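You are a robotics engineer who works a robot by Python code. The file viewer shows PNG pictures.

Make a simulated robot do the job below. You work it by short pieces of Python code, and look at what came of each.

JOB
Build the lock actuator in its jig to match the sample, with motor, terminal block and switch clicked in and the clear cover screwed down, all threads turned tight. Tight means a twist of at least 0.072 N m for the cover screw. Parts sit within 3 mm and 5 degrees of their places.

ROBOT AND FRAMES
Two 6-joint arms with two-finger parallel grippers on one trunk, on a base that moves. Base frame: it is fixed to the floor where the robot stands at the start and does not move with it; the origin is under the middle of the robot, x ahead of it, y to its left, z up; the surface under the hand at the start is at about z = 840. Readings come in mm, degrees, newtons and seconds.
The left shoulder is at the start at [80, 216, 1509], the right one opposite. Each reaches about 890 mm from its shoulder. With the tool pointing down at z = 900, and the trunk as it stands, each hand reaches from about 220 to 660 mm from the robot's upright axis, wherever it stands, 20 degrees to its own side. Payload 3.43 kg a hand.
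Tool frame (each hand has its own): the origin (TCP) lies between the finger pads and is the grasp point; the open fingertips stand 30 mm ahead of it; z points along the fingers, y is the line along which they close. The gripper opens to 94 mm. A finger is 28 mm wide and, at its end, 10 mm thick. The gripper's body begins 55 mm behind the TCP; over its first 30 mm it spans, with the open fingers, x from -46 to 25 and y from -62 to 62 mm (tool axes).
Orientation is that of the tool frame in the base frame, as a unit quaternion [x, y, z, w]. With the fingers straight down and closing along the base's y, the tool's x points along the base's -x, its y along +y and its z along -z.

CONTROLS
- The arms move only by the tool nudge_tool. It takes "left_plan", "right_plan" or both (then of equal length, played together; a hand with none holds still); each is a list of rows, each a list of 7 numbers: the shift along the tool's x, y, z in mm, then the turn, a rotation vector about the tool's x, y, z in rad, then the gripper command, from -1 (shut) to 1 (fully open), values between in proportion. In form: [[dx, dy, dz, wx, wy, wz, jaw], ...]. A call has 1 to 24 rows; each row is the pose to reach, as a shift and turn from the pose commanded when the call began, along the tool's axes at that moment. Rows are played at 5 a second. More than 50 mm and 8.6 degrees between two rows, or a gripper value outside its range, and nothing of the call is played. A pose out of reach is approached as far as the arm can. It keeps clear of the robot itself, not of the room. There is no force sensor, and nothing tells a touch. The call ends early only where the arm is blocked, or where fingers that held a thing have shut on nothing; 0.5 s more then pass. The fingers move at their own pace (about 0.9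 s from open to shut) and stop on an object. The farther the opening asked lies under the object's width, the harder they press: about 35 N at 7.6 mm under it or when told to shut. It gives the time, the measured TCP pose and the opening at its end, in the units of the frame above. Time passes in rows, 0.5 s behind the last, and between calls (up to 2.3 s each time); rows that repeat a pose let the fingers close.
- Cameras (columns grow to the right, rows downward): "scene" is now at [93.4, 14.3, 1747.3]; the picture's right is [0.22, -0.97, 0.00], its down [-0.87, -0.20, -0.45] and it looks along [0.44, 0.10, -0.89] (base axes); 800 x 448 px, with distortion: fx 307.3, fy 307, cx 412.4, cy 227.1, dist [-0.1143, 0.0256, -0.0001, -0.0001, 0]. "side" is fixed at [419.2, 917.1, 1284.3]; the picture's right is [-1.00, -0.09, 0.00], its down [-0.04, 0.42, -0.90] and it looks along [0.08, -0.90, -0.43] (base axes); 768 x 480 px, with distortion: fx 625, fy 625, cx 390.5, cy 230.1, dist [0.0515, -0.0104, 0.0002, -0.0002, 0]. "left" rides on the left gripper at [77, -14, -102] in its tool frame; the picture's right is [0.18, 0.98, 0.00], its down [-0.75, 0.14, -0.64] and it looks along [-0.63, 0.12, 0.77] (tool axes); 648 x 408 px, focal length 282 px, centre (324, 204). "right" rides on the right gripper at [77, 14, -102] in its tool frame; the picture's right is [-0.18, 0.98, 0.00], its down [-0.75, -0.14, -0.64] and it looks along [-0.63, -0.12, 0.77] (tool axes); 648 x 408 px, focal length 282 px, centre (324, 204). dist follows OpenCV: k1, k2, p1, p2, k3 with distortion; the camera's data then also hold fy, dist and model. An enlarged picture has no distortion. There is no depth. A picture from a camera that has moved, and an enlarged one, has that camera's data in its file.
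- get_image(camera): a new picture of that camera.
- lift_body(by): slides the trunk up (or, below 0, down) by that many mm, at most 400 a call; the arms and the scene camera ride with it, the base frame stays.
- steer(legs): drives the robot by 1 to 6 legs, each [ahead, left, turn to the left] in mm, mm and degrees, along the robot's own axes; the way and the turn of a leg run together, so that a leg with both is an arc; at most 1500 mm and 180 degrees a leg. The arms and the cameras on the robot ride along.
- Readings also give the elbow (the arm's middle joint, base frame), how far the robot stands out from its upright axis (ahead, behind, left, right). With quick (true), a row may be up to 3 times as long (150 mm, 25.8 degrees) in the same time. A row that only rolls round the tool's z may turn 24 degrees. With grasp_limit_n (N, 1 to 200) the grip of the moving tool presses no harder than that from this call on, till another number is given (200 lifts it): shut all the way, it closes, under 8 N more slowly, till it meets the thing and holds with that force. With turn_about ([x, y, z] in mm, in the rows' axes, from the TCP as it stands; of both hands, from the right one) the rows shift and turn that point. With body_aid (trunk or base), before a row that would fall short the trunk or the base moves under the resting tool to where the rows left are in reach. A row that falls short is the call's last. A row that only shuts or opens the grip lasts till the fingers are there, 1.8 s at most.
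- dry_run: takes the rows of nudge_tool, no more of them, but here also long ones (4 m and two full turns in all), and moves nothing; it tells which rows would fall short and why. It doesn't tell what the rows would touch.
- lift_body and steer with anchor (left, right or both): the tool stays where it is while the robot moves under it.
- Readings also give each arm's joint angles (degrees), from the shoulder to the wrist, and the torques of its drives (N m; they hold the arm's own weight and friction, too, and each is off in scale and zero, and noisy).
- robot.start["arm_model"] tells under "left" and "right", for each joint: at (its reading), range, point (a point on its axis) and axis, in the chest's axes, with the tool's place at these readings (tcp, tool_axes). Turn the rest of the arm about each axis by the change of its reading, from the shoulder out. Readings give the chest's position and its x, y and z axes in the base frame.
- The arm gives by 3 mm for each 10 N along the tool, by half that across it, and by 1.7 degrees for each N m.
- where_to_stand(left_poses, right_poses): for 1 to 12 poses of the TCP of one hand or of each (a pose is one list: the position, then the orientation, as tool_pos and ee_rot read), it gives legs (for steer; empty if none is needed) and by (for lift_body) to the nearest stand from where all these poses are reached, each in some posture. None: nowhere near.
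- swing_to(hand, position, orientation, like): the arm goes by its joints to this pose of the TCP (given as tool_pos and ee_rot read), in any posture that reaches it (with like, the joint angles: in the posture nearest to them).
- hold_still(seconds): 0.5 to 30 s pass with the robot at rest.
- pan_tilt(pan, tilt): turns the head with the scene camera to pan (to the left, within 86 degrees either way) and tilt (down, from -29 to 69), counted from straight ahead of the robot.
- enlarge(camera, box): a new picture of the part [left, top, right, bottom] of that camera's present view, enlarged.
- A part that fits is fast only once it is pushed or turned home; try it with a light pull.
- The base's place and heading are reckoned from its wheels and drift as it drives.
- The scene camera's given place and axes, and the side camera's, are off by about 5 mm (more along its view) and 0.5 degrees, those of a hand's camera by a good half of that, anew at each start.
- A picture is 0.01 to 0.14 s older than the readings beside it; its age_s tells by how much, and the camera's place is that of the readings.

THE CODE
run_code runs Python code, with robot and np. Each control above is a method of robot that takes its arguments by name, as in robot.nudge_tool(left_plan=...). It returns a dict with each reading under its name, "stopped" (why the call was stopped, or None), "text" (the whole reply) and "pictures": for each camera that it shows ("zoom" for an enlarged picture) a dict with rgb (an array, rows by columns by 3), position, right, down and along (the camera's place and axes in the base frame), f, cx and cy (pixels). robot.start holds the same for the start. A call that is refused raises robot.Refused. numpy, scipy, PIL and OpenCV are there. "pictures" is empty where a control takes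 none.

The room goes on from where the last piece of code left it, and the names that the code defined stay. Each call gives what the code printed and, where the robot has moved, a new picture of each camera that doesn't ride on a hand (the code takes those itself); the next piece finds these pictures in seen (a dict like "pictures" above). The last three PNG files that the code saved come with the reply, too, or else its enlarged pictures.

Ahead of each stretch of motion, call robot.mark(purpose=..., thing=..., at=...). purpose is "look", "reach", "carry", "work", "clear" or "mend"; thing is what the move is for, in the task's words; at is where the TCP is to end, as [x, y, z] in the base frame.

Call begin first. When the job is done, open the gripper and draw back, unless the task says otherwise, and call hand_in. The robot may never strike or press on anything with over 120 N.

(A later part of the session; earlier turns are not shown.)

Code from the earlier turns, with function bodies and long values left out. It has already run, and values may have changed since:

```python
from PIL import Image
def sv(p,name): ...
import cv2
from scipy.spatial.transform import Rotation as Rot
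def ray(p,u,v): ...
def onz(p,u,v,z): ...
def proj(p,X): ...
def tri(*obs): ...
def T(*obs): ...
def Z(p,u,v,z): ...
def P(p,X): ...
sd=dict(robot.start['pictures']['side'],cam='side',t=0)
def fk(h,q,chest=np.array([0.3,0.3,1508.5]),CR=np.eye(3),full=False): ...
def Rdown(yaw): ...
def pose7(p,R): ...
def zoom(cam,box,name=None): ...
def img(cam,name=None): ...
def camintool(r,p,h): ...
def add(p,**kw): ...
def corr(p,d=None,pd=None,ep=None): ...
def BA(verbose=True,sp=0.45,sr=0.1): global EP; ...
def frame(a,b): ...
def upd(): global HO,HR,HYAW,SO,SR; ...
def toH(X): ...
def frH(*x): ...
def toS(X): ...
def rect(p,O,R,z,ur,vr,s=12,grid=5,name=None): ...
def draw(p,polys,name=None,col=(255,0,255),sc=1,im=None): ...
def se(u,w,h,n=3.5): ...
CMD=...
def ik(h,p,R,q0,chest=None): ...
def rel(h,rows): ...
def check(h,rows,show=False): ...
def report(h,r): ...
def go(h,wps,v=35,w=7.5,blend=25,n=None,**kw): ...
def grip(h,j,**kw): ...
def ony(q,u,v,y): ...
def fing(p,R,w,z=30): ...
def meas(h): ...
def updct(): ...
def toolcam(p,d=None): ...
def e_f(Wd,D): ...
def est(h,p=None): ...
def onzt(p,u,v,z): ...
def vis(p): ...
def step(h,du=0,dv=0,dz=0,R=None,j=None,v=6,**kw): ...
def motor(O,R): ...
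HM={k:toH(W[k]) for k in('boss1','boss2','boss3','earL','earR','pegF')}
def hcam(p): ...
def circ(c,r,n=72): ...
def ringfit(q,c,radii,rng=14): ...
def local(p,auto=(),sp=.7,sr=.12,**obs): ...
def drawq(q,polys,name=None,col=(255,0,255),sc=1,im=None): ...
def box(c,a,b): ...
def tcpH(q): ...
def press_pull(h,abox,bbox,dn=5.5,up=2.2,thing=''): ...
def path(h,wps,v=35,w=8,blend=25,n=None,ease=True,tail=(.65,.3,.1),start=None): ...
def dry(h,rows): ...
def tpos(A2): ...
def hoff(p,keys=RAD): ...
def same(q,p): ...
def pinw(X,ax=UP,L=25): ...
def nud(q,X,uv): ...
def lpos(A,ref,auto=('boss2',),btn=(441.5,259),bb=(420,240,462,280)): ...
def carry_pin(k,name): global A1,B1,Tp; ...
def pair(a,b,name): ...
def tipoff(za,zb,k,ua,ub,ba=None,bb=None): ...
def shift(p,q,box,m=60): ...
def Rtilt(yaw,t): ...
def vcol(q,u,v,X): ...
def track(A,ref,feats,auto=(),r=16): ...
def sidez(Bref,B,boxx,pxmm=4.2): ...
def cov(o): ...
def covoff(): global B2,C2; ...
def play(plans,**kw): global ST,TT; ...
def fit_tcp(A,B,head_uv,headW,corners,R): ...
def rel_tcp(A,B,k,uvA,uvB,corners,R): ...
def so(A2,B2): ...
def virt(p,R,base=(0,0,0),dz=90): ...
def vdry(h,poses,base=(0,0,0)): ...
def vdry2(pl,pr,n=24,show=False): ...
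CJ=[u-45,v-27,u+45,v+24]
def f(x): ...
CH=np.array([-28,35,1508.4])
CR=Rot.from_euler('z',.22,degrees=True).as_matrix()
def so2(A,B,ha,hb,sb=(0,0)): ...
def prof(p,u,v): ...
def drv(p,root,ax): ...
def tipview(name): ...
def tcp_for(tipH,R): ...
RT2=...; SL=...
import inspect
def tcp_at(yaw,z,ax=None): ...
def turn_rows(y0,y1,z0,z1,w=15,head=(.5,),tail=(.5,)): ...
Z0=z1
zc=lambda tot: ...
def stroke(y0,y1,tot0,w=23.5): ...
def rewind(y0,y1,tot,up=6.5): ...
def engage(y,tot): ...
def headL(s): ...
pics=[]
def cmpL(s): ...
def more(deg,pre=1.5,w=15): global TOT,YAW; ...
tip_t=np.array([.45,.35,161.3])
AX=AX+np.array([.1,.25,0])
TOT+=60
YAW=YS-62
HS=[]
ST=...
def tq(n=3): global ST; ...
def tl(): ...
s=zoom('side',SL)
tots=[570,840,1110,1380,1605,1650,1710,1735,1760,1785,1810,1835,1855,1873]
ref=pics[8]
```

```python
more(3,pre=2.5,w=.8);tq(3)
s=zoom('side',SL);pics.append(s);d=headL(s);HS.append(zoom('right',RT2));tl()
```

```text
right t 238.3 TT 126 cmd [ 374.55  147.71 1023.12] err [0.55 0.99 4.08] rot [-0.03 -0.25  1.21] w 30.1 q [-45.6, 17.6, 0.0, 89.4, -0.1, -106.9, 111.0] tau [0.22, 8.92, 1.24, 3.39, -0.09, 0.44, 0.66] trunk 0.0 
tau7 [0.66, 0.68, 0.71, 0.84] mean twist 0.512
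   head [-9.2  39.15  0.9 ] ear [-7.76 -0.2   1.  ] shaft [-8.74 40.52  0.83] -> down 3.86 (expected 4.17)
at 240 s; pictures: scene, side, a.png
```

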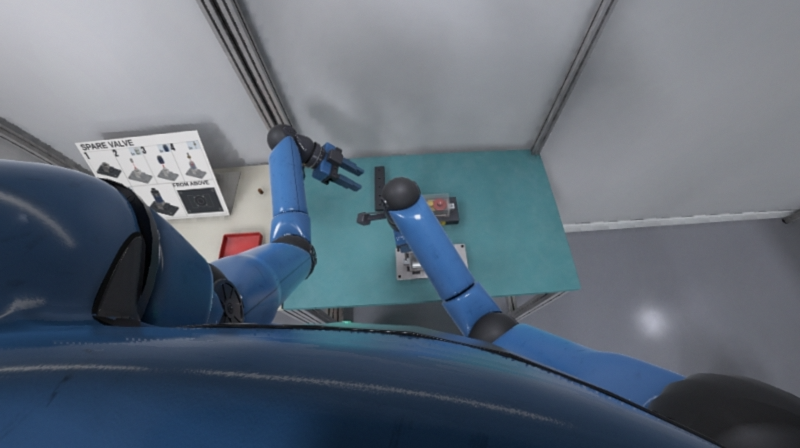

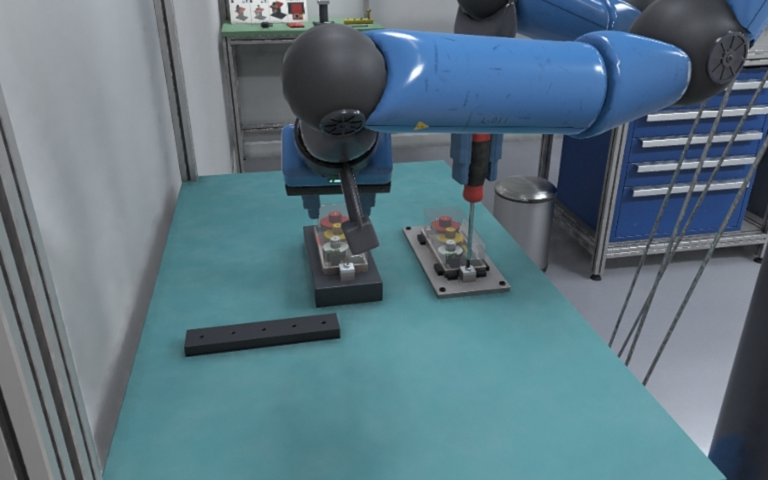

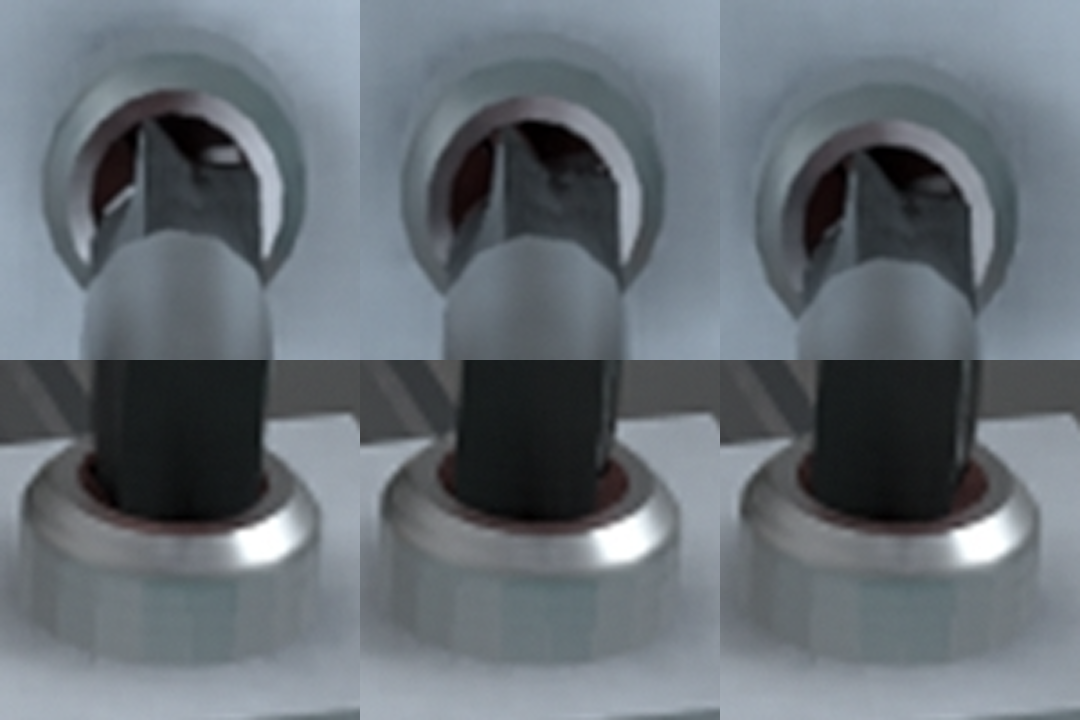

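```python
from scipy.interpolate import PchipInterpolator as PC
def Rout(yaw,t,az=25):
    a=np.radians(az);return Rot.from_rotvec(np.radians(t)*np.array([np.sin(a),-np.cos(a),0])).as_matrix()@Rdown(yaw)
print(Rout(0,10)[:,2])
t0=toH(CMD['right'][0]+CMD['right'][1]@tip_t) if toH.__code__.co_argcount==1 else toH(*(CMD['right'][0]+CMD['right'][1]@tip_t));print(t0,YAW)
YR=183.
K=np.array([ # row, u, v, z, yaw, tilt
 [0,t0[0],t0[1],t0[2],YAW,0],
 [1,t0[0],t0[1],t0[2]+2,YAW+2,0],
 [2,t0[0],t0[1],t0[2]+8,YAW+2.5,0],
 [3,t0[0],t0[1],t0[2]+18,YAW+4,0],
 [5,t0[0]-1,1,42,YAW+30,1],
 [6,-75,1,50,YAW+48,2.5],
 [8,-42,2,53,YAW+86,5],
 [13,62,2,53,YAW+180,8],
 [15,84,1,47,YAW+215,6.5],
 [17,82,.3,30,YR-8,1.8],
 [19,79.2,0,19,YR,0],
 [20,78.6,0,17,YR,0],
 [21,78.4,0,16,YR,0]])
f=PC(K[:,0],K[:,1:]);rows=[]
for i in range(1,22):
    u,v,z,y,t=f(i);R=Rout(y,t);rows.append((tcp_for((u,v,z),R),R,0.))
print(check('right',rows,show=True))
print(robot.dry_run(right_plan=rel('right',rows))['text'])
print([round(np.degrees(Rot.from_matrix(a[1].T@b[1]).magnitude()),1) for a,b in zip(rows,rows[1:])],[round(np.linalg.norm(a[0]-b[0]),1) for a,b in zip(rows,rows[1:])])
c=P(sd,frH(*HM['sR']));c=np.ravel(c);SR=[c[0]-22,c[1]-16,c[0]+22,c[1]+12];r0=zoom('side',SR,'a.png')
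```

```text
[ 0.16  0.07 -0.98]
[-79.79   0.36   1.18] -66.30000000000001
0 [ 374.57  147.71 1025.12] [ -45.3   17.6    0.    89.1    0.  -106.7  109.8] 0.0 8.3
1 [ 374.57  147.7  1031.12] [ -45.3   17.8    0.    89.9    0.  -107.7  109.3] 0.0 7.3
2 [ 374.59  147.7  1041.12] [ -45.3   18.1    0.    91.2    0.  -109.4  107.8] 0.0 5.6
3 [ 374.08  147.91 1052.86] [ -45.4   18.4    0.    93.    -0.1 -111.1   98.1] 0.0 3.9
4 [ 372.62  147.67 1063.91] [ -45.6   18.3    0.    95.2   -0.4 -112.6   82. ] 0.0 2.4
5 [ 370.63  140.41 1071.79] [ -45.4   16.9    0.    98.7   -1.  -113.3   63.5] 0.0 1.7
6 [ 371.75  125.62 1073.77] [ -44.2   14.9    0.   101.9   -1.4 -113.2   43.2] 0.0 1.8
7 [ 374.94  106.42 1074.36] [ -42.1   12.8    0.   105.    -1.6 -113.    22. ] 0.0 2.0
8 [ 378.6    86.25 1074.15] [ -39.8   10.8    0.   107.7   -1.6 -112.8    0.6] 0.0 2.2
9 [ 383.07   63.61 1073.91] [ -36.9    8.8    0.   110.2   -1.5 -112.4  -21.3] 0.0 2.6
10 [ 387.91   40.81 1073.68] [ -33.8    7.     0.   112.4   -1.2 -112.1  -43.3] 0.0 2.9
11 [ 392.65   20.17 1073.5 ] [ -30.7    5.7    0.   114.    -0.9 -111.9  -64.8] 0.0 3.1
12 [ 396.86    4.   1073.42] [ -28.2    4.9    0.   114.9   -0.5 -111.8  -85.5] 0.0 3.2
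13 [ 401.63   -9.38 1071.68] [ -25.9    4.8    0.   114.7   -0.2 -112.  -105.9] 0.0 3.0
14 [ 405.69  -15.6  1067.91] [ -24.8    5.3    0.   113.5   -0.  -112.3 -123.7] 0.0 2.7
15 [ 410.83  -12.38 1060.56] [ -24.9    7.     0.   110.    -0.  -112.9 -139. ] 0.0 2.1
16 [ 416.18   -8.46 1051.85] [ -25.1    8.8    0.   106.1   -0.  -113.2 -149.7] 0.0 1.8
17 [ 418.65   -5.67 1045.46] [ -25.3    9.7    0.   103.8   -0.  -112.9 -155. ] 0.0 2.1
18 [ 419.63   -3.78 1040.94] [ -25.5   10.1    0.   102.5   -0.  -112.6 -157.3] 0.0 2.4
19 [ 419.46   -3.21 1038.94] [ -25.5   10.     0.   102.2   -0.  -112.2 -157.2] 0.0 2.8
20 [ 419.4    -3.02 1037.94] [ -25.6   10.     0.   102.1   -0.  -112.  -157.2] 0.0 3.0
(np.float64(0.0), np.float64(1.7), array([ -25.6,   10. ,    0. ,  102.1,   -0. , -112. , -157.2]))
every row is in reach
[np.float64(0.5), np.float64(1.5), np.float64(9.8), np.float64(16.2), np.float64(18.1), np.float64(18.9), np.float64(19.2), np.float64(19.0), np.float64(19.1), np.float64(19.0), np.float64(18.7), np.float64(18.3), np.float64(18.3), np.float64(16.8), np.float64(15.5), np.float64(11.2), np.float64(5.7), np.float64(2.5), np.float64(0.0), np.float64(0.0)] [np.float64(6.0), np.float64(10.0), np.float64(11.8), np.float64(11.1), np.float64(10.9), np.float64(15.0), np.float64(19.5), np.float64(20.5), np.float64(23.1), np.float64(23.3), np.float64(21.2), np.float64(16.7), np.float64(14.3), np.float64(8.3), np.float64(9.5), np.float64(10.9), np.float64(7.4), np.float64(5.0), np.float64(2.1), np.float64(1.0)]
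at 240 s; pictures: scene, side, a.png
```

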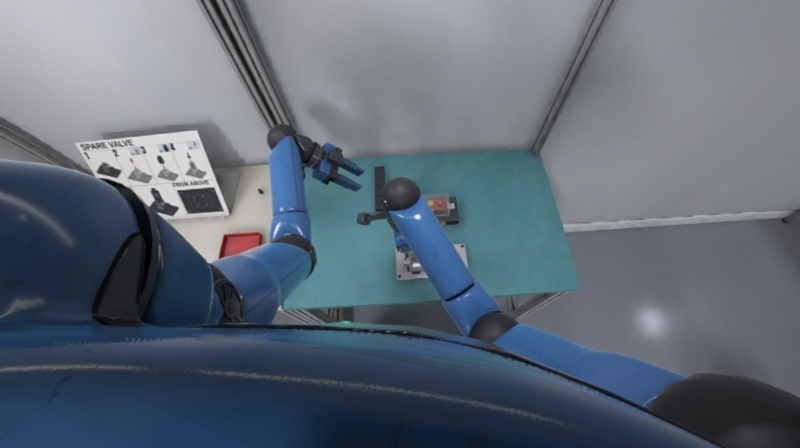

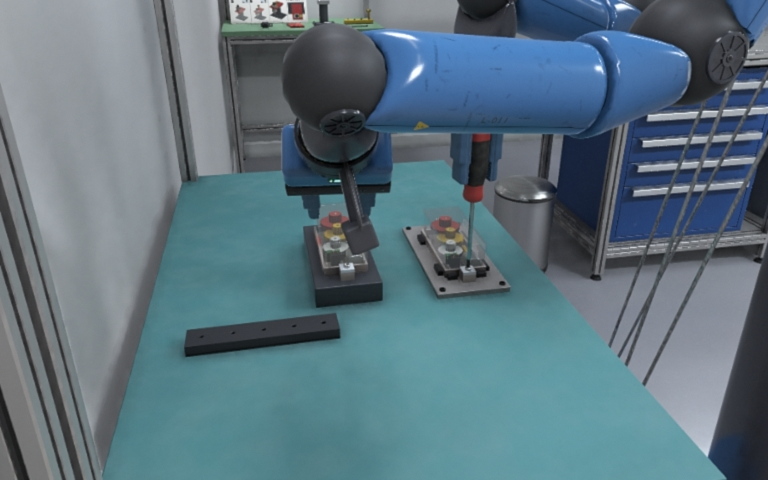

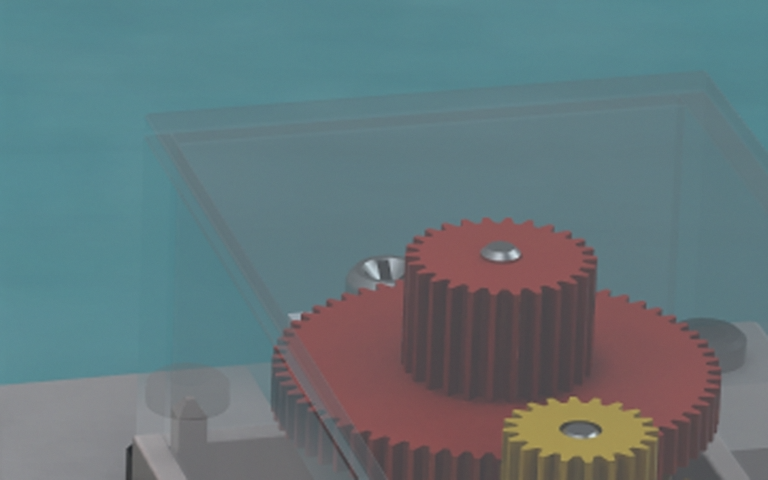

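```python
K=np.array([
 [0,t0[0],t0[1],t0[2],YAW,0],
 [1,t0[0],t0[1],t0[2]+2,YAW+2,0],
 [2,t0[0],t0[1],t0[2]+7,YAW+2.5,0],
 [3,t0[0]-.3,t0[1],t0[2]+16,YAW+3,0],
 [4,t0[0]-1.5,.6,30,YAW+11,.8],
 [5,t0[0]-2,1,42,YAW+26,2],
 [6,-78,1,50,YAW+43,3.5],
 [8,-48,2,53,YAW+78,6],
 [14,62,2,53,YAW+180,8.5],
 [16,85,1,49,YAW+210,7.5],
 [17,86,.8,43,YAW+223,6],
 [19,83,.3,30,YR-8,2.6],
 [21,80,0,21,YR-1,.5],
 [22,79,0,18.5,YR,0],
 [23,78.6,0,17,YR,0],
 [24,78.4,0,16,YR,0]])
f=PC(K[:,0],K[:,1:]);rows=[]
for i in range(1,25):
    u,v,z,y,t=f(i);R=Rout(y,t);rows.append((tcp_for((u,v,z),R),R,0.))
c=check('right',rows);print(c);assert c[1]>2
robot.mark(purpose='reach',thing='right cover screw',at=[float(x) for x in rows[-1][0]])
play({'right':rows},quick=True);YAW=YR
sL_done=zoom('side',SL);r1=zoom('side',SR);g1=zoom('right',RT2,'b.png');pair(sL_done['rgb'],r1['rgb'],'a.png');zoom('scene',CJ,'c.png');
```

```text
(np.float64(0.0), np.float64(2.4), array([ -25.6,   10. ,    0. ,  102.1,   -0. , -112. , -157.2]))
right t 245.0 TT 127 cmd [ 419.4    -3.02 1037.94] err [-0.   -1.98 -1.54] rot [ 0.35 -0.11 -0.02] w 30.0 q [-25.6, 9.5, 0.0, 102.6, 0.2, -111.9, -157.0] tau [-0.66, 11.66, 1.23, 6.58, -0.03, 0.26, 0.21] trunk 0.0
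at 245 s; pictures: scene, side, b.png, a.png, c.png
```

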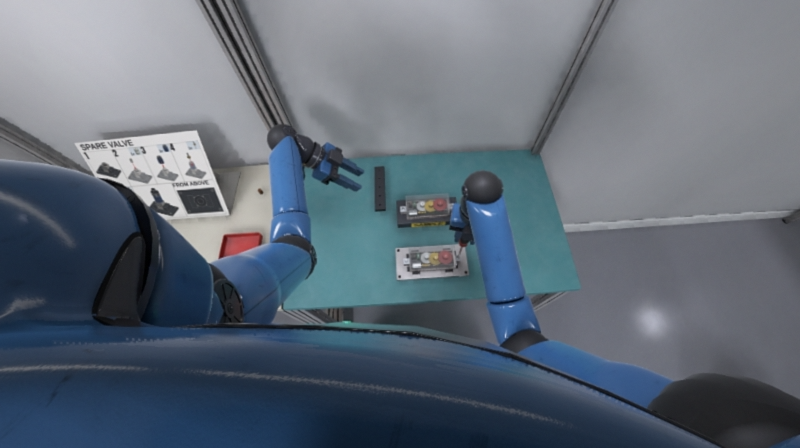

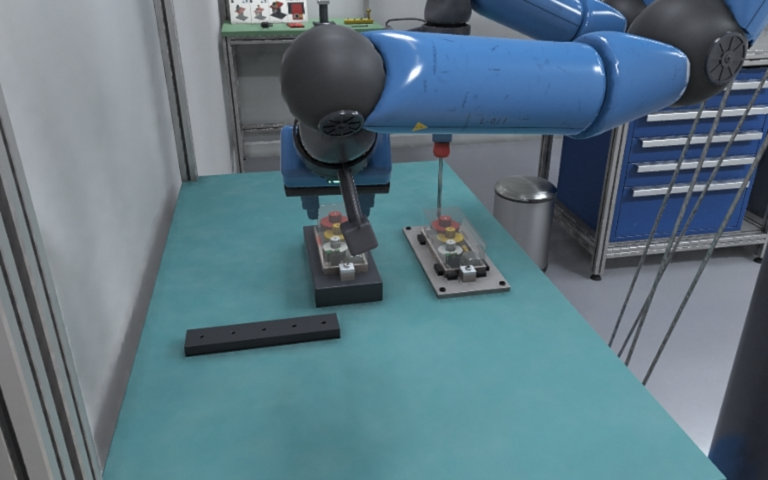

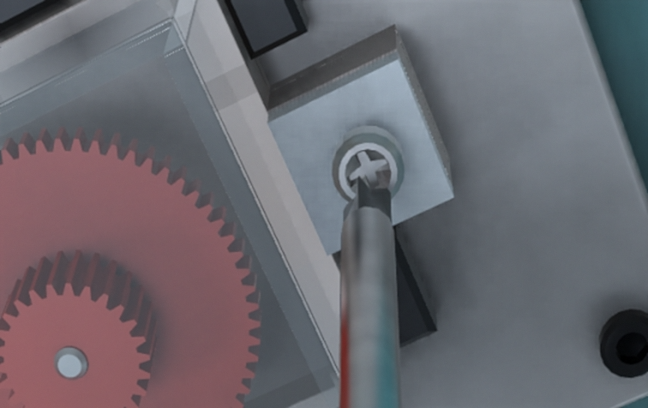

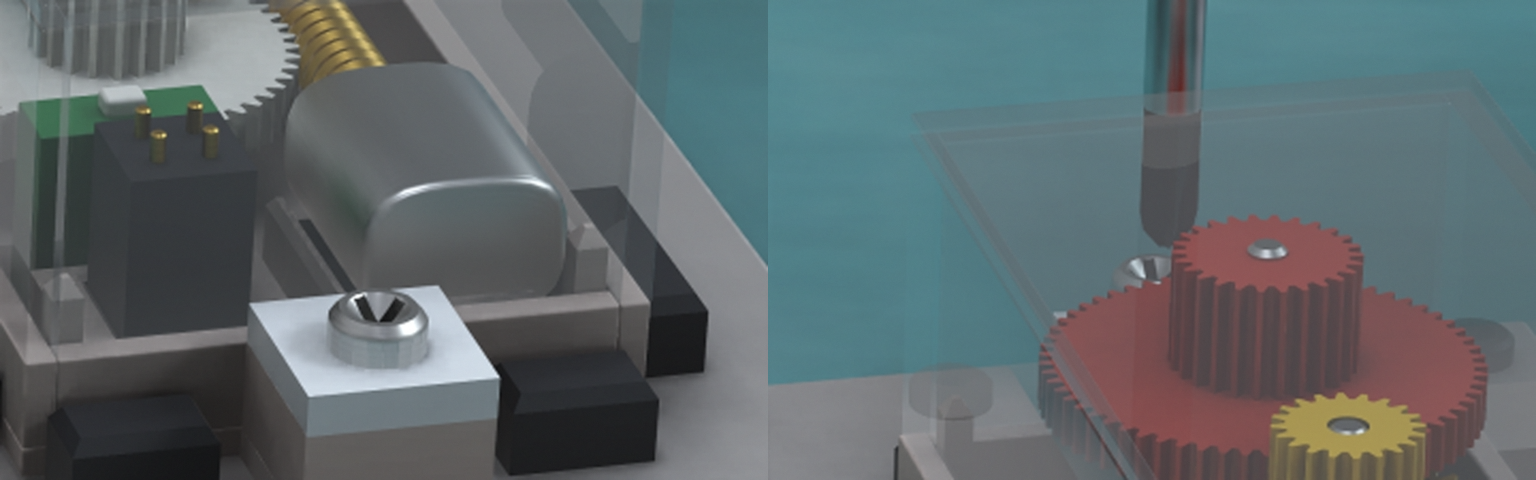

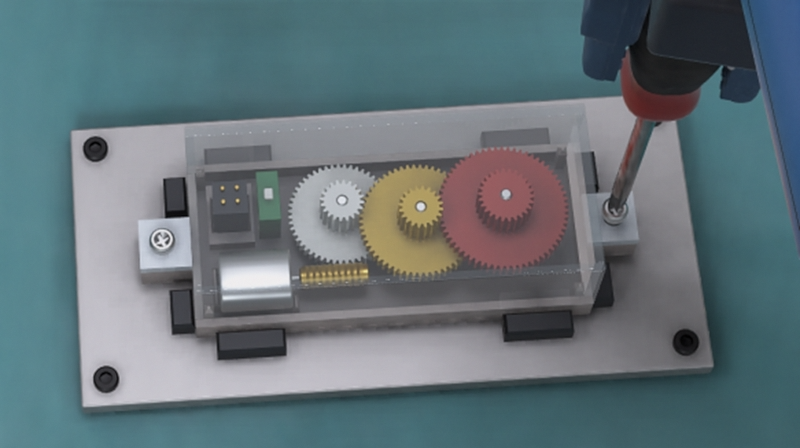

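```python
tg=CMD['right'][0]+np.array([1.5,-.4,0]);tg[2]=Z0
mid=tg.copy();mid[2]=CMD['right'][0][2]-1.5
robot.mark(purpose='work',thing='right cover screw',at=[float(x) for x in tg])
go('right',[(mid,None,0),(tg,None,0)],v=2.5,blend=0)
c=np.ravel(P(seen['scene'],frH(*HM['sR'])));CR=[c[0]-20,c[1]-12,c[0]+20,c[1]+11]
r2=zoom('side',SR,'a.png');g2=zoom('right',RT2,'b.png');k2=zoom('scene',CR,'c.png')
print(shift(r1,r2,(365,95,445,130),70))
```

```text
right t 246.1 TT 128 cmd [ 420.9    -3.42 1029.78] err [ 0.8  -0.58  1.62] rot [ 0.35 -0.11 -0.14] w 30.0 q [-25.4, 9.4, 0.0, 101.6, 0.2, -110.8, -157.1] tau [-0.86, 10.68, 1.23, 5.93, 0.01, 0.15, 0.27] trunk 0.0 
Traceback (most recent call last):
  File "code134", line 5, in <module>
    c=np.ravel(P(seen['scene'],frH(*HM['sR'])));CR=[c[0]-20,c[1]-12,c[0]+20,c[1]+11]
               ~^^^^^^^^^^^^^^^^^^^^^^^^^^^^^^
  File "code9", line 35, in P
    def P(p,X): return proj(corr(p),X)
                            ~~~~^^^
  File "code16", line 11, in corr
    if d is None: d=DEL[p['cam']]
                        ~^^^^^^^
KeyError: 'cam'
at 246 s; pictures: scene, side
```

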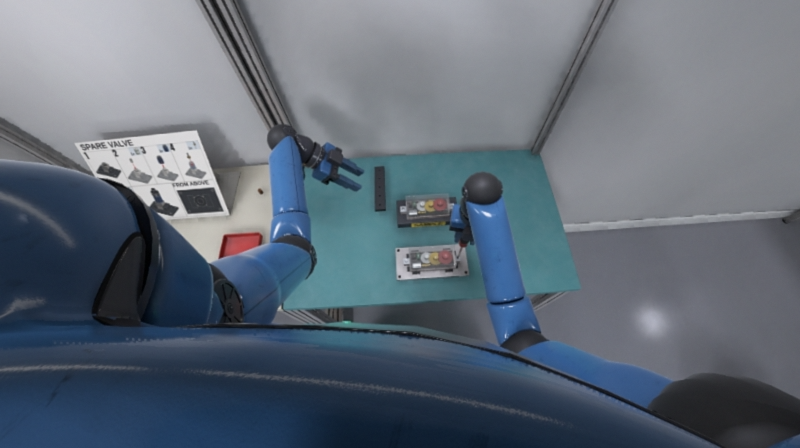

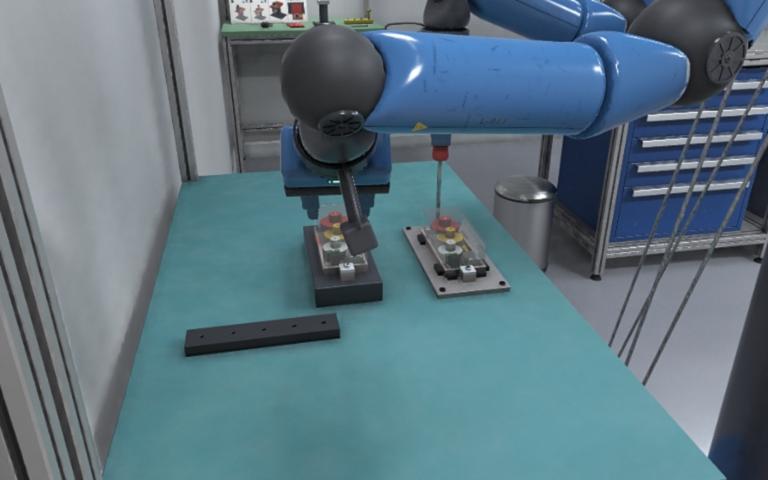

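```python
c=np.ravel(P(img('scene'),frH(*HM['sR'])));CR=[c[0]-20,c[1]-12,c[0]+20,c[1]+11]
r2=zoom('side',SR,'a.png');g2=zoom('right',RT2,'b.png');k2=zoom('scene',CR,'c.png')
SC=[418,140,462,168];o2=zoom('side',SC)
AXL=AX.copy();tip_t=np.array([.1,.3,161.3])
AX=CMD['right'][0]+Rdown(YAW)@np.array([tip_t[0],tip_t[1],0])
full=stroke(YAW,YAW-315,0);print(check('right',full),dry('right',full))
```

```text
Traceback (most recent call last):
  File "code19", line 49, in check
    q,e,m=ik(h,p,R,q);worst=(max(worst[0],e),min(worst[1],m))
          ~~^^^^^^^^^
  File "code19", line 16, in ik
    s=least_squares(f,np.array(q0,float)[idx],method='lm');q=np.zeros(7);q[idx]=s.x
  File "code19", line 15, in f
    q=np.zeros(7);q[idx]=x;a,b=fk(h,q,chest,CR);return np.r_[a-p,200*Rot.from_matrix(b@R.T).as_rotvec()]
                               ~~^^^^^^^^^^^^^^
  File "code10", line 14, in fk
    a=np.array(m['axis'][i]);p=np.array(m['point'][i]);Pp.append(chest+CR@(R@p+t))
                                                                       ~~^^~~~~~~
ValueError: matmul: Input operand 1 has a mismatch in its core dimension 0, with gufunc signature (n?,k),(k,m?)->(n?,m?) (size 3 is different from 4)
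at 246 s; pictures: a.png, b.png, c.png
```

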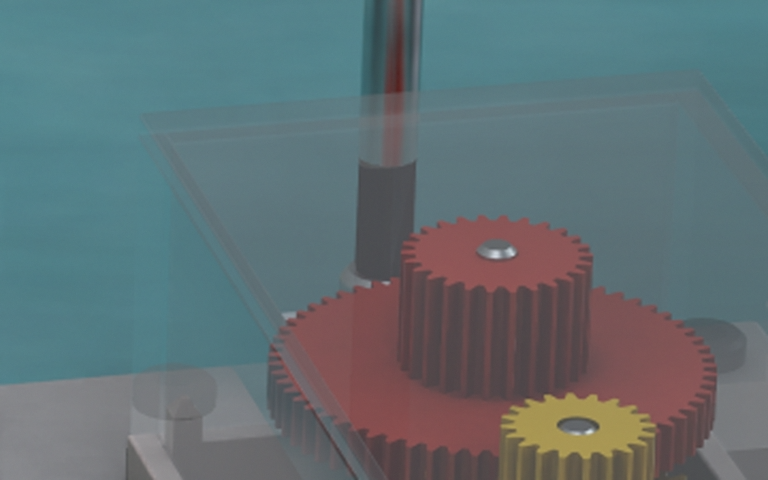

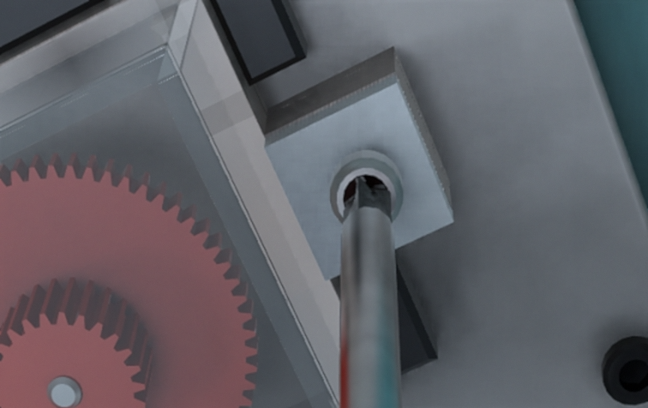

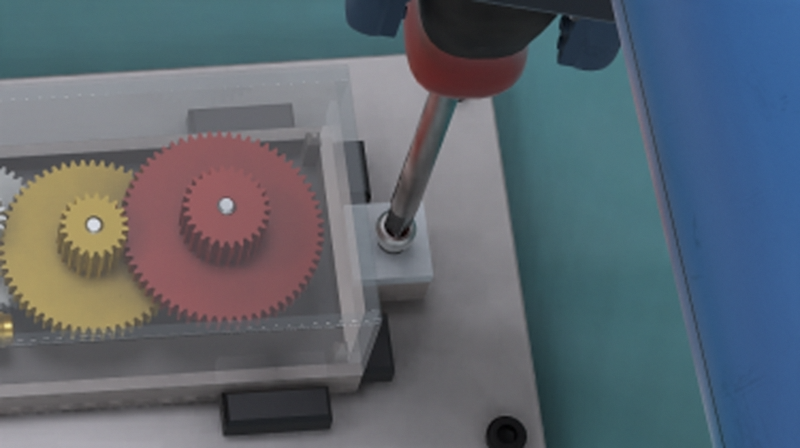

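```python
CRB=list(CR);CR=np.array(ST['chest axes']).T
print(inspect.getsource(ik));print(chest,ST['chest position'])
print(fk('right',np.array(ST['right_joint angles']),chest,CR)[0],ST['right_tool_pos'])
full=stroke(YAW,YAW-315,0);print(check('right',full),dry('right',full))
```

```text
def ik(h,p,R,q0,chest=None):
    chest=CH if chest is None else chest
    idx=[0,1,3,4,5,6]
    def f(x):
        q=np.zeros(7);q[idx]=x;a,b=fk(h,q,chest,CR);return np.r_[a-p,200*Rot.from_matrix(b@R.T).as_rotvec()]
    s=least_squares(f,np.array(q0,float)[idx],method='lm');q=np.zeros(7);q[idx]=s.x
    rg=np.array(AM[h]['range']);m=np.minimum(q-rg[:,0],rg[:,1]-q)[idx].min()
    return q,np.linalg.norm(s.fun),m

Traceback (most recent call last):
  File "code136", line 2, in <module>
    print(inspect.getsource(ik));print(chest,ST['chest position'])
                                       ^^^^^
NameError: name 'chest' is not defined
at 246 s; pictures: none, as the robot has not moved
```

```python
print(CH,ST['chest position'])
print(fk('right',np.array(ST['right_joint angles']),CH,CR)[0],ST['right_tool_pos'])
full=stroke(YAW,YAW-315,0);print(check('right',full),dry('right',full));sv(o2,'a.png')
```

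```text
[ -28.    35.  1508.4] [-25.9, 34.7, 1508.7]
[ 418.34   -4.01 1031.32] [421.7, -4.0, 1031.4]
every row is in reach
(np.float64(0.0), np.float64(4.4), array([ -25.4,    9.8,    0. ,  100.7,   -0. , -110.5,  157.6])) True
at 246 s; pictures: scene, side, a.png
```

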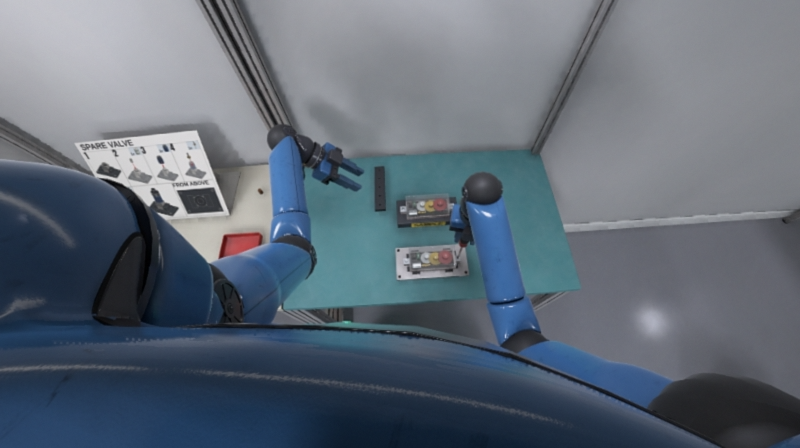

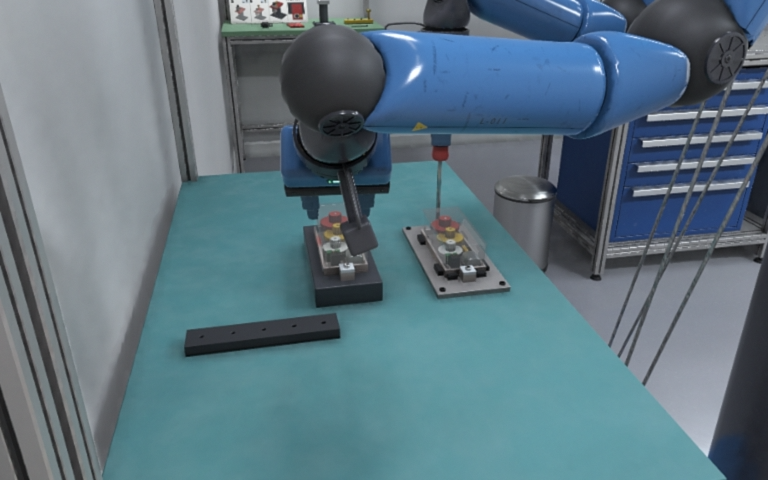

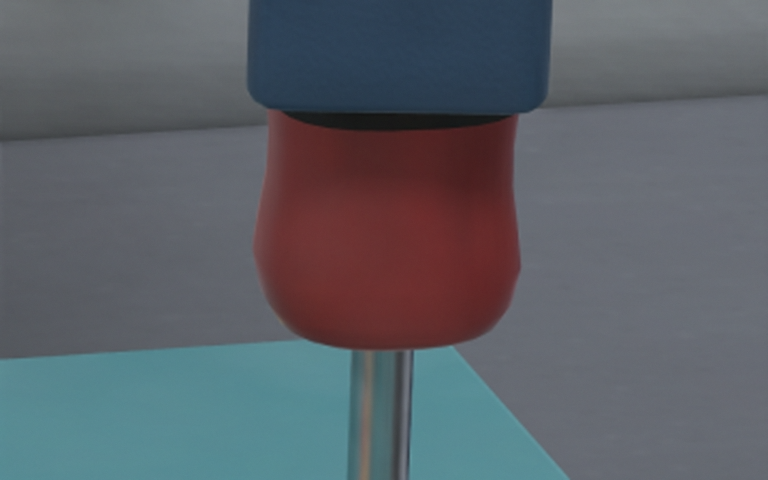

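```python
TOT=0.;YE=YAW-315;YS=YE+272
def depthR():
    o=zoom('side',SC);a=shift(o2,o,(255,280,520,375),60);print('   TOT',TOT,'collar',a,'down %.2f expected %.2f'%(a[1]/9.8,TOT*.8/360));return a[1]/9.8
GH=[]
robot.mark(purpose='work',thing='right cover screw',at=[float(x) for x in tcp_at(YE,zc(1800))])
play({'right':stroke(YAW,YE,0)});TOT=315.;YAW=YE;d=depthR();GH.append(zoom('right',RT2))
for k in range(2):
    if abs(d-TOT*.8/360)>.35 or ST['right_joint torques'][6]>.42: print('off');break
    play({'right':rewind(YE,YS,TOT,up=7)});GH.append(zoom('right',RT2))
    play({'right':engage(YS,TOT)+stroke(YS,YE,TOT)});TOT+=270;YAW=YE
    d=depthR();GH.append(zoom('right',RT2))
Image.fromarray(np.hstack([cv2.resize(p['rgb'][115:255,300:440],None,fx=2,fy=2,interpolation=cv2.INTER_CUBIC) for p in GH])).save('a.png')
zoom('scene',CRB,'c.png');
```

```text
right t 249.6 TT 129 cmd [ 420.73   -3.58 1029.08] err [-0.53 -0.22  1.32] rot [ 0.2  -0.16 -0.2 ] w 30.0 q [-25.6, 9.4, 0.0, 101.5, 0.0, -110.6, 158.1] tau [0.2, 10.02, 0.61, 4.01, -0.05, -0.05, 0.16] trunk 0.0 
   TOT 315.0 collar [2.59 6.08 0.95] down 0.62 expected 0.70
right t 253.3 TT 130 cmd [ 421.13   -3.42 1036.08] err [-2.73 -0.18  0.22] rot [ 0.08  0.22 -0.24] w 30.0 q [-25.5, 9.7, 0.0, 102.0, 0.1, -111.9, -114.0] tau [-0.02, 12.32, 1.28, 6.79, 0.04, -0.02, 0.22] trunk 0.0 
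right t 256.8 TT 131 cmd [ 420.73   -3.58 1028.48] err [-1.43 -0.02  1.82] rot [ 0.05 -0.1   0.05] w 30.0 q [-25.6, 9.4, 0.0, 101.4, 0.1, -110.6, 157.9] tau [-0.5, 10.86, 1.48, 4.8, 0.17, -0.01, 0.17] trunk 0.0 
   TOT 585.0 collar [ 0.92 11.15  0.95] down 1.14 expected 1.30
right t 260.3 TT 132 cmd [ 421.13   -3.42 1035.48] err [-0.03 -0.28 -1.08] rot [ 0.07 -0.15 -0.13] w 30.0 q [-25.5, 9.7, 0.0, 101.8, 0.0, -111.5, -114.2] tau [-0.73, 12.73, 1.31, 6.27, 0.09, 0.17, 0.2] trunk 0.0 
right t 263.9 TT 133 cmd [ 420.73   -3.58 1027.88] err [0.27 1.08 1.62] rot [ 0.21  0.09 -0.35] w 30.0 q [-25.5, 9.5, 0.0, 101.0, 0.2, -110.6, 158.1] tau [-0.52, 10.39, 1.18, 5.24, 0.01, 0.25, 0.19] trunk 0.0 
   TOT 855.0 collar [-2.74 16.29  0.94] down 1.66 expected 1.90
at 264 s; pictures: scene, side, a.png, c.png
```

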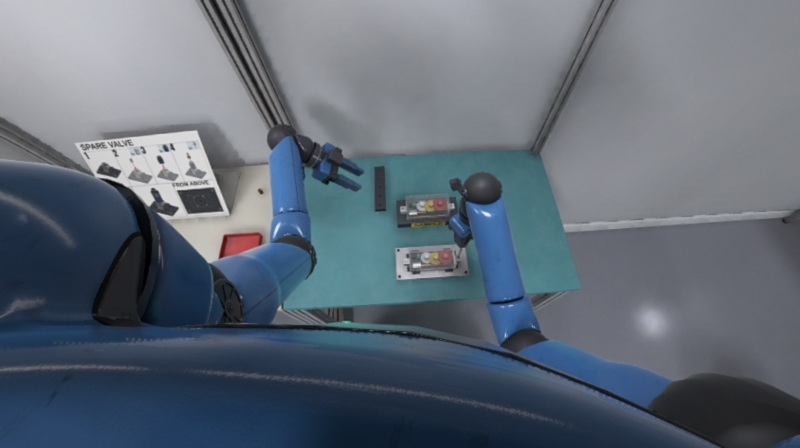

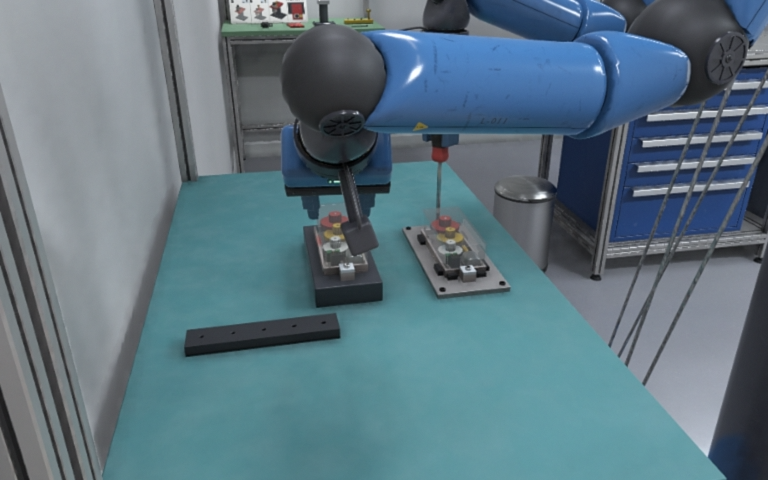

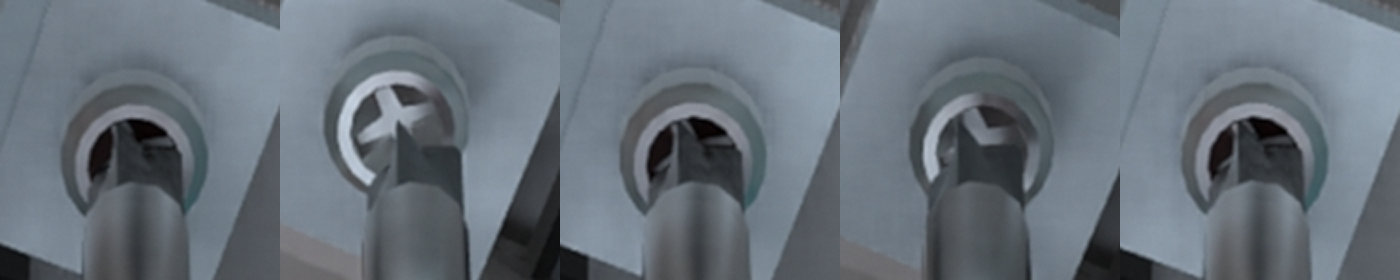

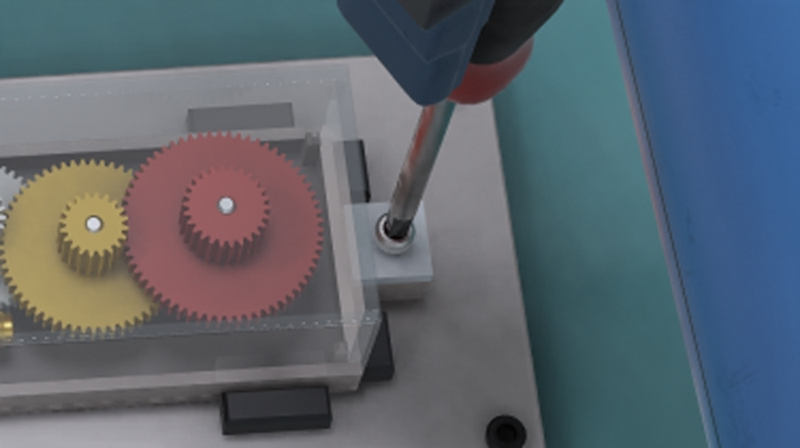

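```python
def depthR():
    o=zoom('side',SC);a=shift(o2,o,(255,280,520,375),60);r_=zoom('side',SR);b=shift(r2,r_,(360,145,414,180),50)
    print('   TOT',TOT,'collar',a,'bit',b,'down %.2f / %.2f expected %.2f'%(a[1]/8.6,b[1]/8.7,TOT*.8/360));return a[1]/8.6
d=depthR();GH=[]
for k in range(3):
    if abs(d-TOT*.8/360)>.4 or ST['right_joint torques'][6]>.42: print('off');break
    play({'right':rewind(YE,YS,TOT,up=7)});GH.append(zoom('right',RT2))
    play({'right':engage(YS,TOT)+stroke(YS,YE,TOT)});TOT+=270;YAW=YE
    d=depthR();GH.append(zoom('right',RT2))
Image.fromarray(np.hstack([cv2.resize(p['rgb'][115:255,300:440],None,fx=1.8,fy=1.8,interpolation=cv2.INTER_CUBIC) for p in GH])).save('a.png')
zoom('scene',CRB,'c.png');
```

```text
TOT 855.0 collar [-2.73 16.28  0.94] bit [-0.47 15.04  0.84] down 1.89 / 1.73 expected 1.90
right t 267.5 TT 134 cmd [ 421.13   -3.42 1034.88] err [ 0.77 -0.68 -0.38] rot [-0.04 -0.11  0.01] w 30.0 q [-25.5, 9.6, 0.0, 102.0, -0.1, -111.4, -114.3] tau [-0.44, 11.65, 0.69, 6.64, 0.16, 0.03, 0.19] trunk 0.0 
right t 271.0 TT 135 cmd [ 420.73   -3.58 1027.28] err [-0.93  0.08  1.32] rot [ 0.41 -0.07  0.01] w 30.0 q [-25.4, 9.3, 0.0, 101.3, 0.3, -110.3, 157.9] tau [-1.42, 9.73, 1.4, 4.27, -0.15, -0.11, 0.17] trunk 0.0 
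   TOT 1125.0 collar [ 0.45 21.14  0.94] bit [-1.24 21.24  0.84] down 2.46 / 2.44 expected 2.50
right t 274.5 TT 136 cmd [ 421.13   -3.42 1034.28] err [-0.63 -0.78 -2.08] rot [0.29 0.14 0.01] w 30.0 q [-25.4, 9.7, 0.0, 101.7, 0.3, -111.4, -114.3] tau [-0.57, 11.73, 1.04, 6.7, 0.13, 0.12, 0.17] trunk 0.0 
right t 278.1 TT 137 cmd [ 420.73   -3.58 1026.68] err [-0.83  0.48  1.12] rot [ 0.1   0.05 -0.1 ] w 30.0 q [-25.4, 9.4, 0.0, 101.0, 0.3, -110.4, 157.8] tau [-0.57, 10.95, 0.74, 5.0, 0.04, 0.05, 0.24] trunk 0.0 
   TOT 1395.0 collar [-1.74 27.21  0.94] bit [-0.06 26.08  0.86] down 3.16 / 3.00 expected 3.10
right t 281.7 TT 138 cmd [ 421.13   -3.42 1033.68] err [ 0.07 -1.08 -0.78] rot [-0.04 -0.11 -0.24] w 30.0 q [-25.5, 9.6, 0.0, 101.6, -0.1, -111.1, -114.1] tau [-0.39, 12.43, 0.98, 5.94, 0.09, -0.02, 0.23] trunk 0.0 
right t 285.3 TT 139 cmd [ 420.73   -3.58 1026.08] err [-0.73  0.68  1.22] rot [ 0.26 -0.01 -0.1 ] w 30.0 q [-25.5, 9.4, 0.0, 100.9, 0.2, -110.2, 157.9] tau [-0.32, 10.67, 1.34, 5.17, 0.06, 0.06, 0.16] trunk 0.0 
   TOT 1665.0 collar [ 0.65 33.22  0.93] bit [ 0.87 31.31  0.87] down 3.86 / 3.60 expected 3.70
at 285 s; pictures: scene, side, a.png, c.png
```

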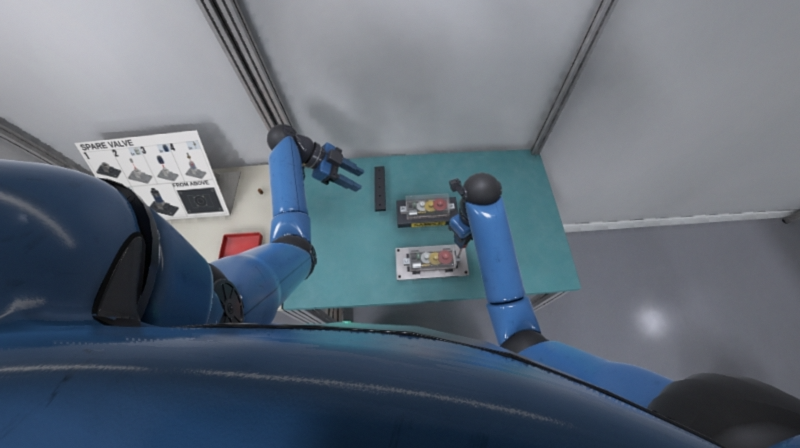

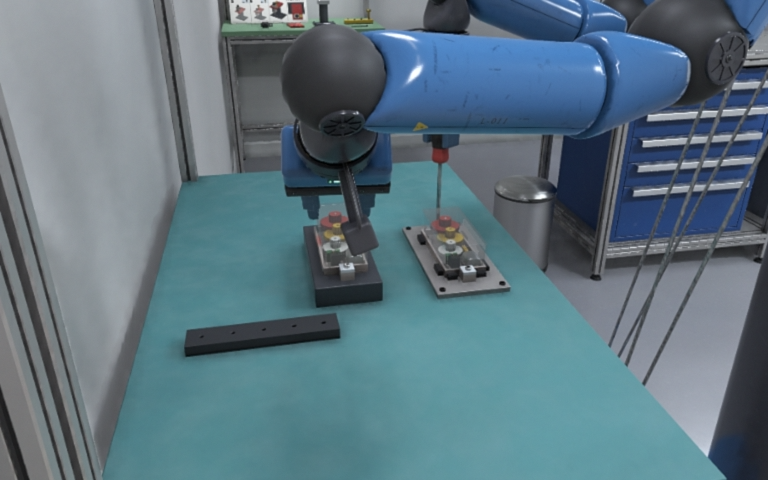

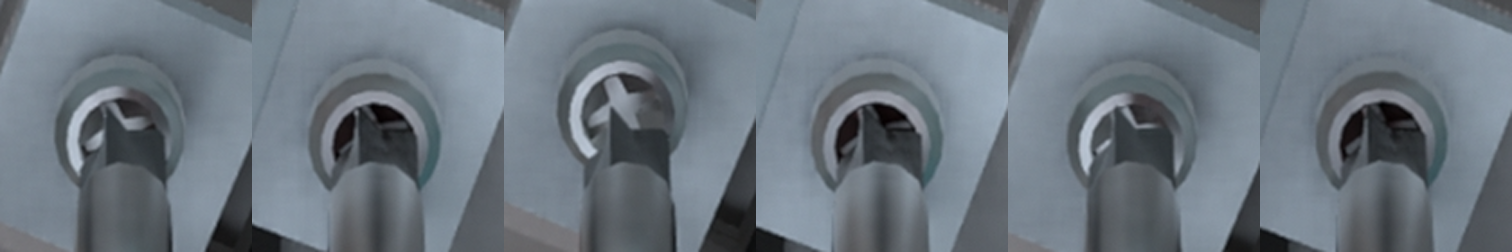

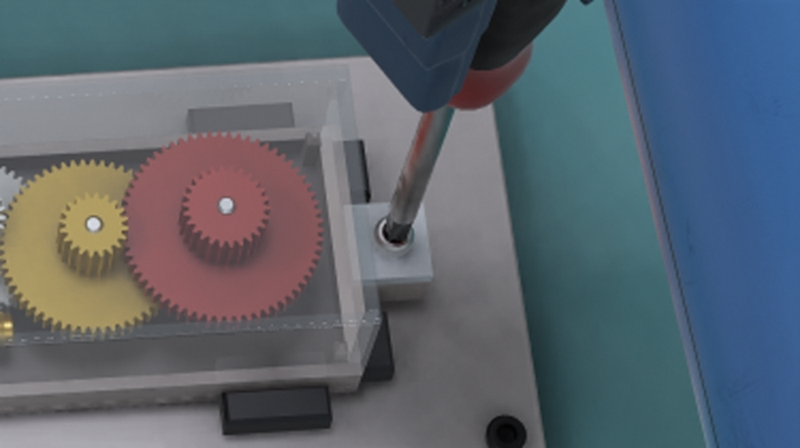

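```python
robot.mark(purpose='work',thing='right cover screw',at=[float(x) for x in tcp_at(YE,zc(1870)-2.5)])
play({'right':rewind(YE,YS,TOT,up=7)});GH=[zoom('right',RT2)]
play({'right':engage(YS,TOT)+turn_rows(YS,YS-152,zc(TOT),zc(TOT+150)-2.5,w=20,tail=(.7,.4,.15))});TOT+=150;YAW=YS-152
def lag():
    return np.degrees(Rot.from_matrix(Rot.from_quat(ST['right_ee_rot']).as_matrix()@CMD['right'][1].T).as_rotvec()[2])
for st in [15,15,10,6,4,4,3,3,3,3,0]:
    depthR();GH.append(zoom('right',RT2));t=ST['right_joint torques'][6]-.21;print('twist %.2f lag %.2f'%(t,lag()))
    if t>.27 or lag()>.8 or st==0: break
    more(st,pre=2.5,w=st/3.)
Image.fromarray(np.hstack([cv2.resize(p['rgb'][115:255,300:440],None,fx=2.4,fy=2.4,interpolation=cv2.INTER_CUBIC) for p in GH[-4:]])).save('a.png')
zoom('scene',CRB,'c.png');
```

```text
right t 289.0 TT 140 cmd [ 421.13   -3.42 1033.08] err [-0.63 -0.38 -1.28] rot [-0.22  0.08  0.01] w 30.0 q [-25.6, 9.7, 0.0, 101.5, -0.1, -111.3, -114.0] tau [-0.15, 11.96, 1.17, 6.43, 0.16, 0.05, 0.18] trunk 0.0 
right t 291.9 TT 141 cmd [ 421.05   -4.03 1023.25] err [-0.75  0.83  4.85] rot [0.14 0.22 0.07] w 30.0 q [-25.4, 9.6, 0.0, 100.6, 0.2, -110.3, 37.7] tau [-0.8, 8.93, 1.03, 3.62, -0.13, 0.71, 0.41] trunk 0.0 
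   TOT 1815.0 collar [-6.49 36.19  0.96] bit [-0.92 34.39  0.96] down 4.21 / 3.95 expected 4.03
twist 0.20 lag 0.07
right t 293.1 TT 142 cmd [ 420.97   -4.02 1023.22] err [-0.57  1.12  4.88] rot [0.14 0.08 0.4 ] w 30.0 q [-25.5, 9.6, 0.0, 100.6, 0.2, -110.3, 52.3] tau [0.2, 8.69, 1.28, 4.09, 0.04, 0.32, 0.45] trunk 0.0 
   TOT 1830.0 collar [-5.22 36.6   0.94] bit [-0.63 34.75  0.96] down 4.26 / 3.99 expected 4.07
twist 0.24 lag 0.40
right t 294.2 TT 143 cmd [ 420.89   -4.   1023.18] err [-0.29  0.6   4.92] rot [0.34 0.24 0.53] w 30.0 q [-25.3, 9.6, 0.0, 100.6, 0.4, -110.3, 67.0] tau [0.7, 8.43, 1.53, 3.74, -0.11, 0.3, 0.54] trunk 0.0 
   TOT 1845.0 collar [-5.1  34.59  0.94] bit [-0.77 34.3   0.88] down 4.02 / 3.94 expected 4.10
twist 0.33 lag 0.53
at 294 s; pictures: scene, side, a.png, c.png
```

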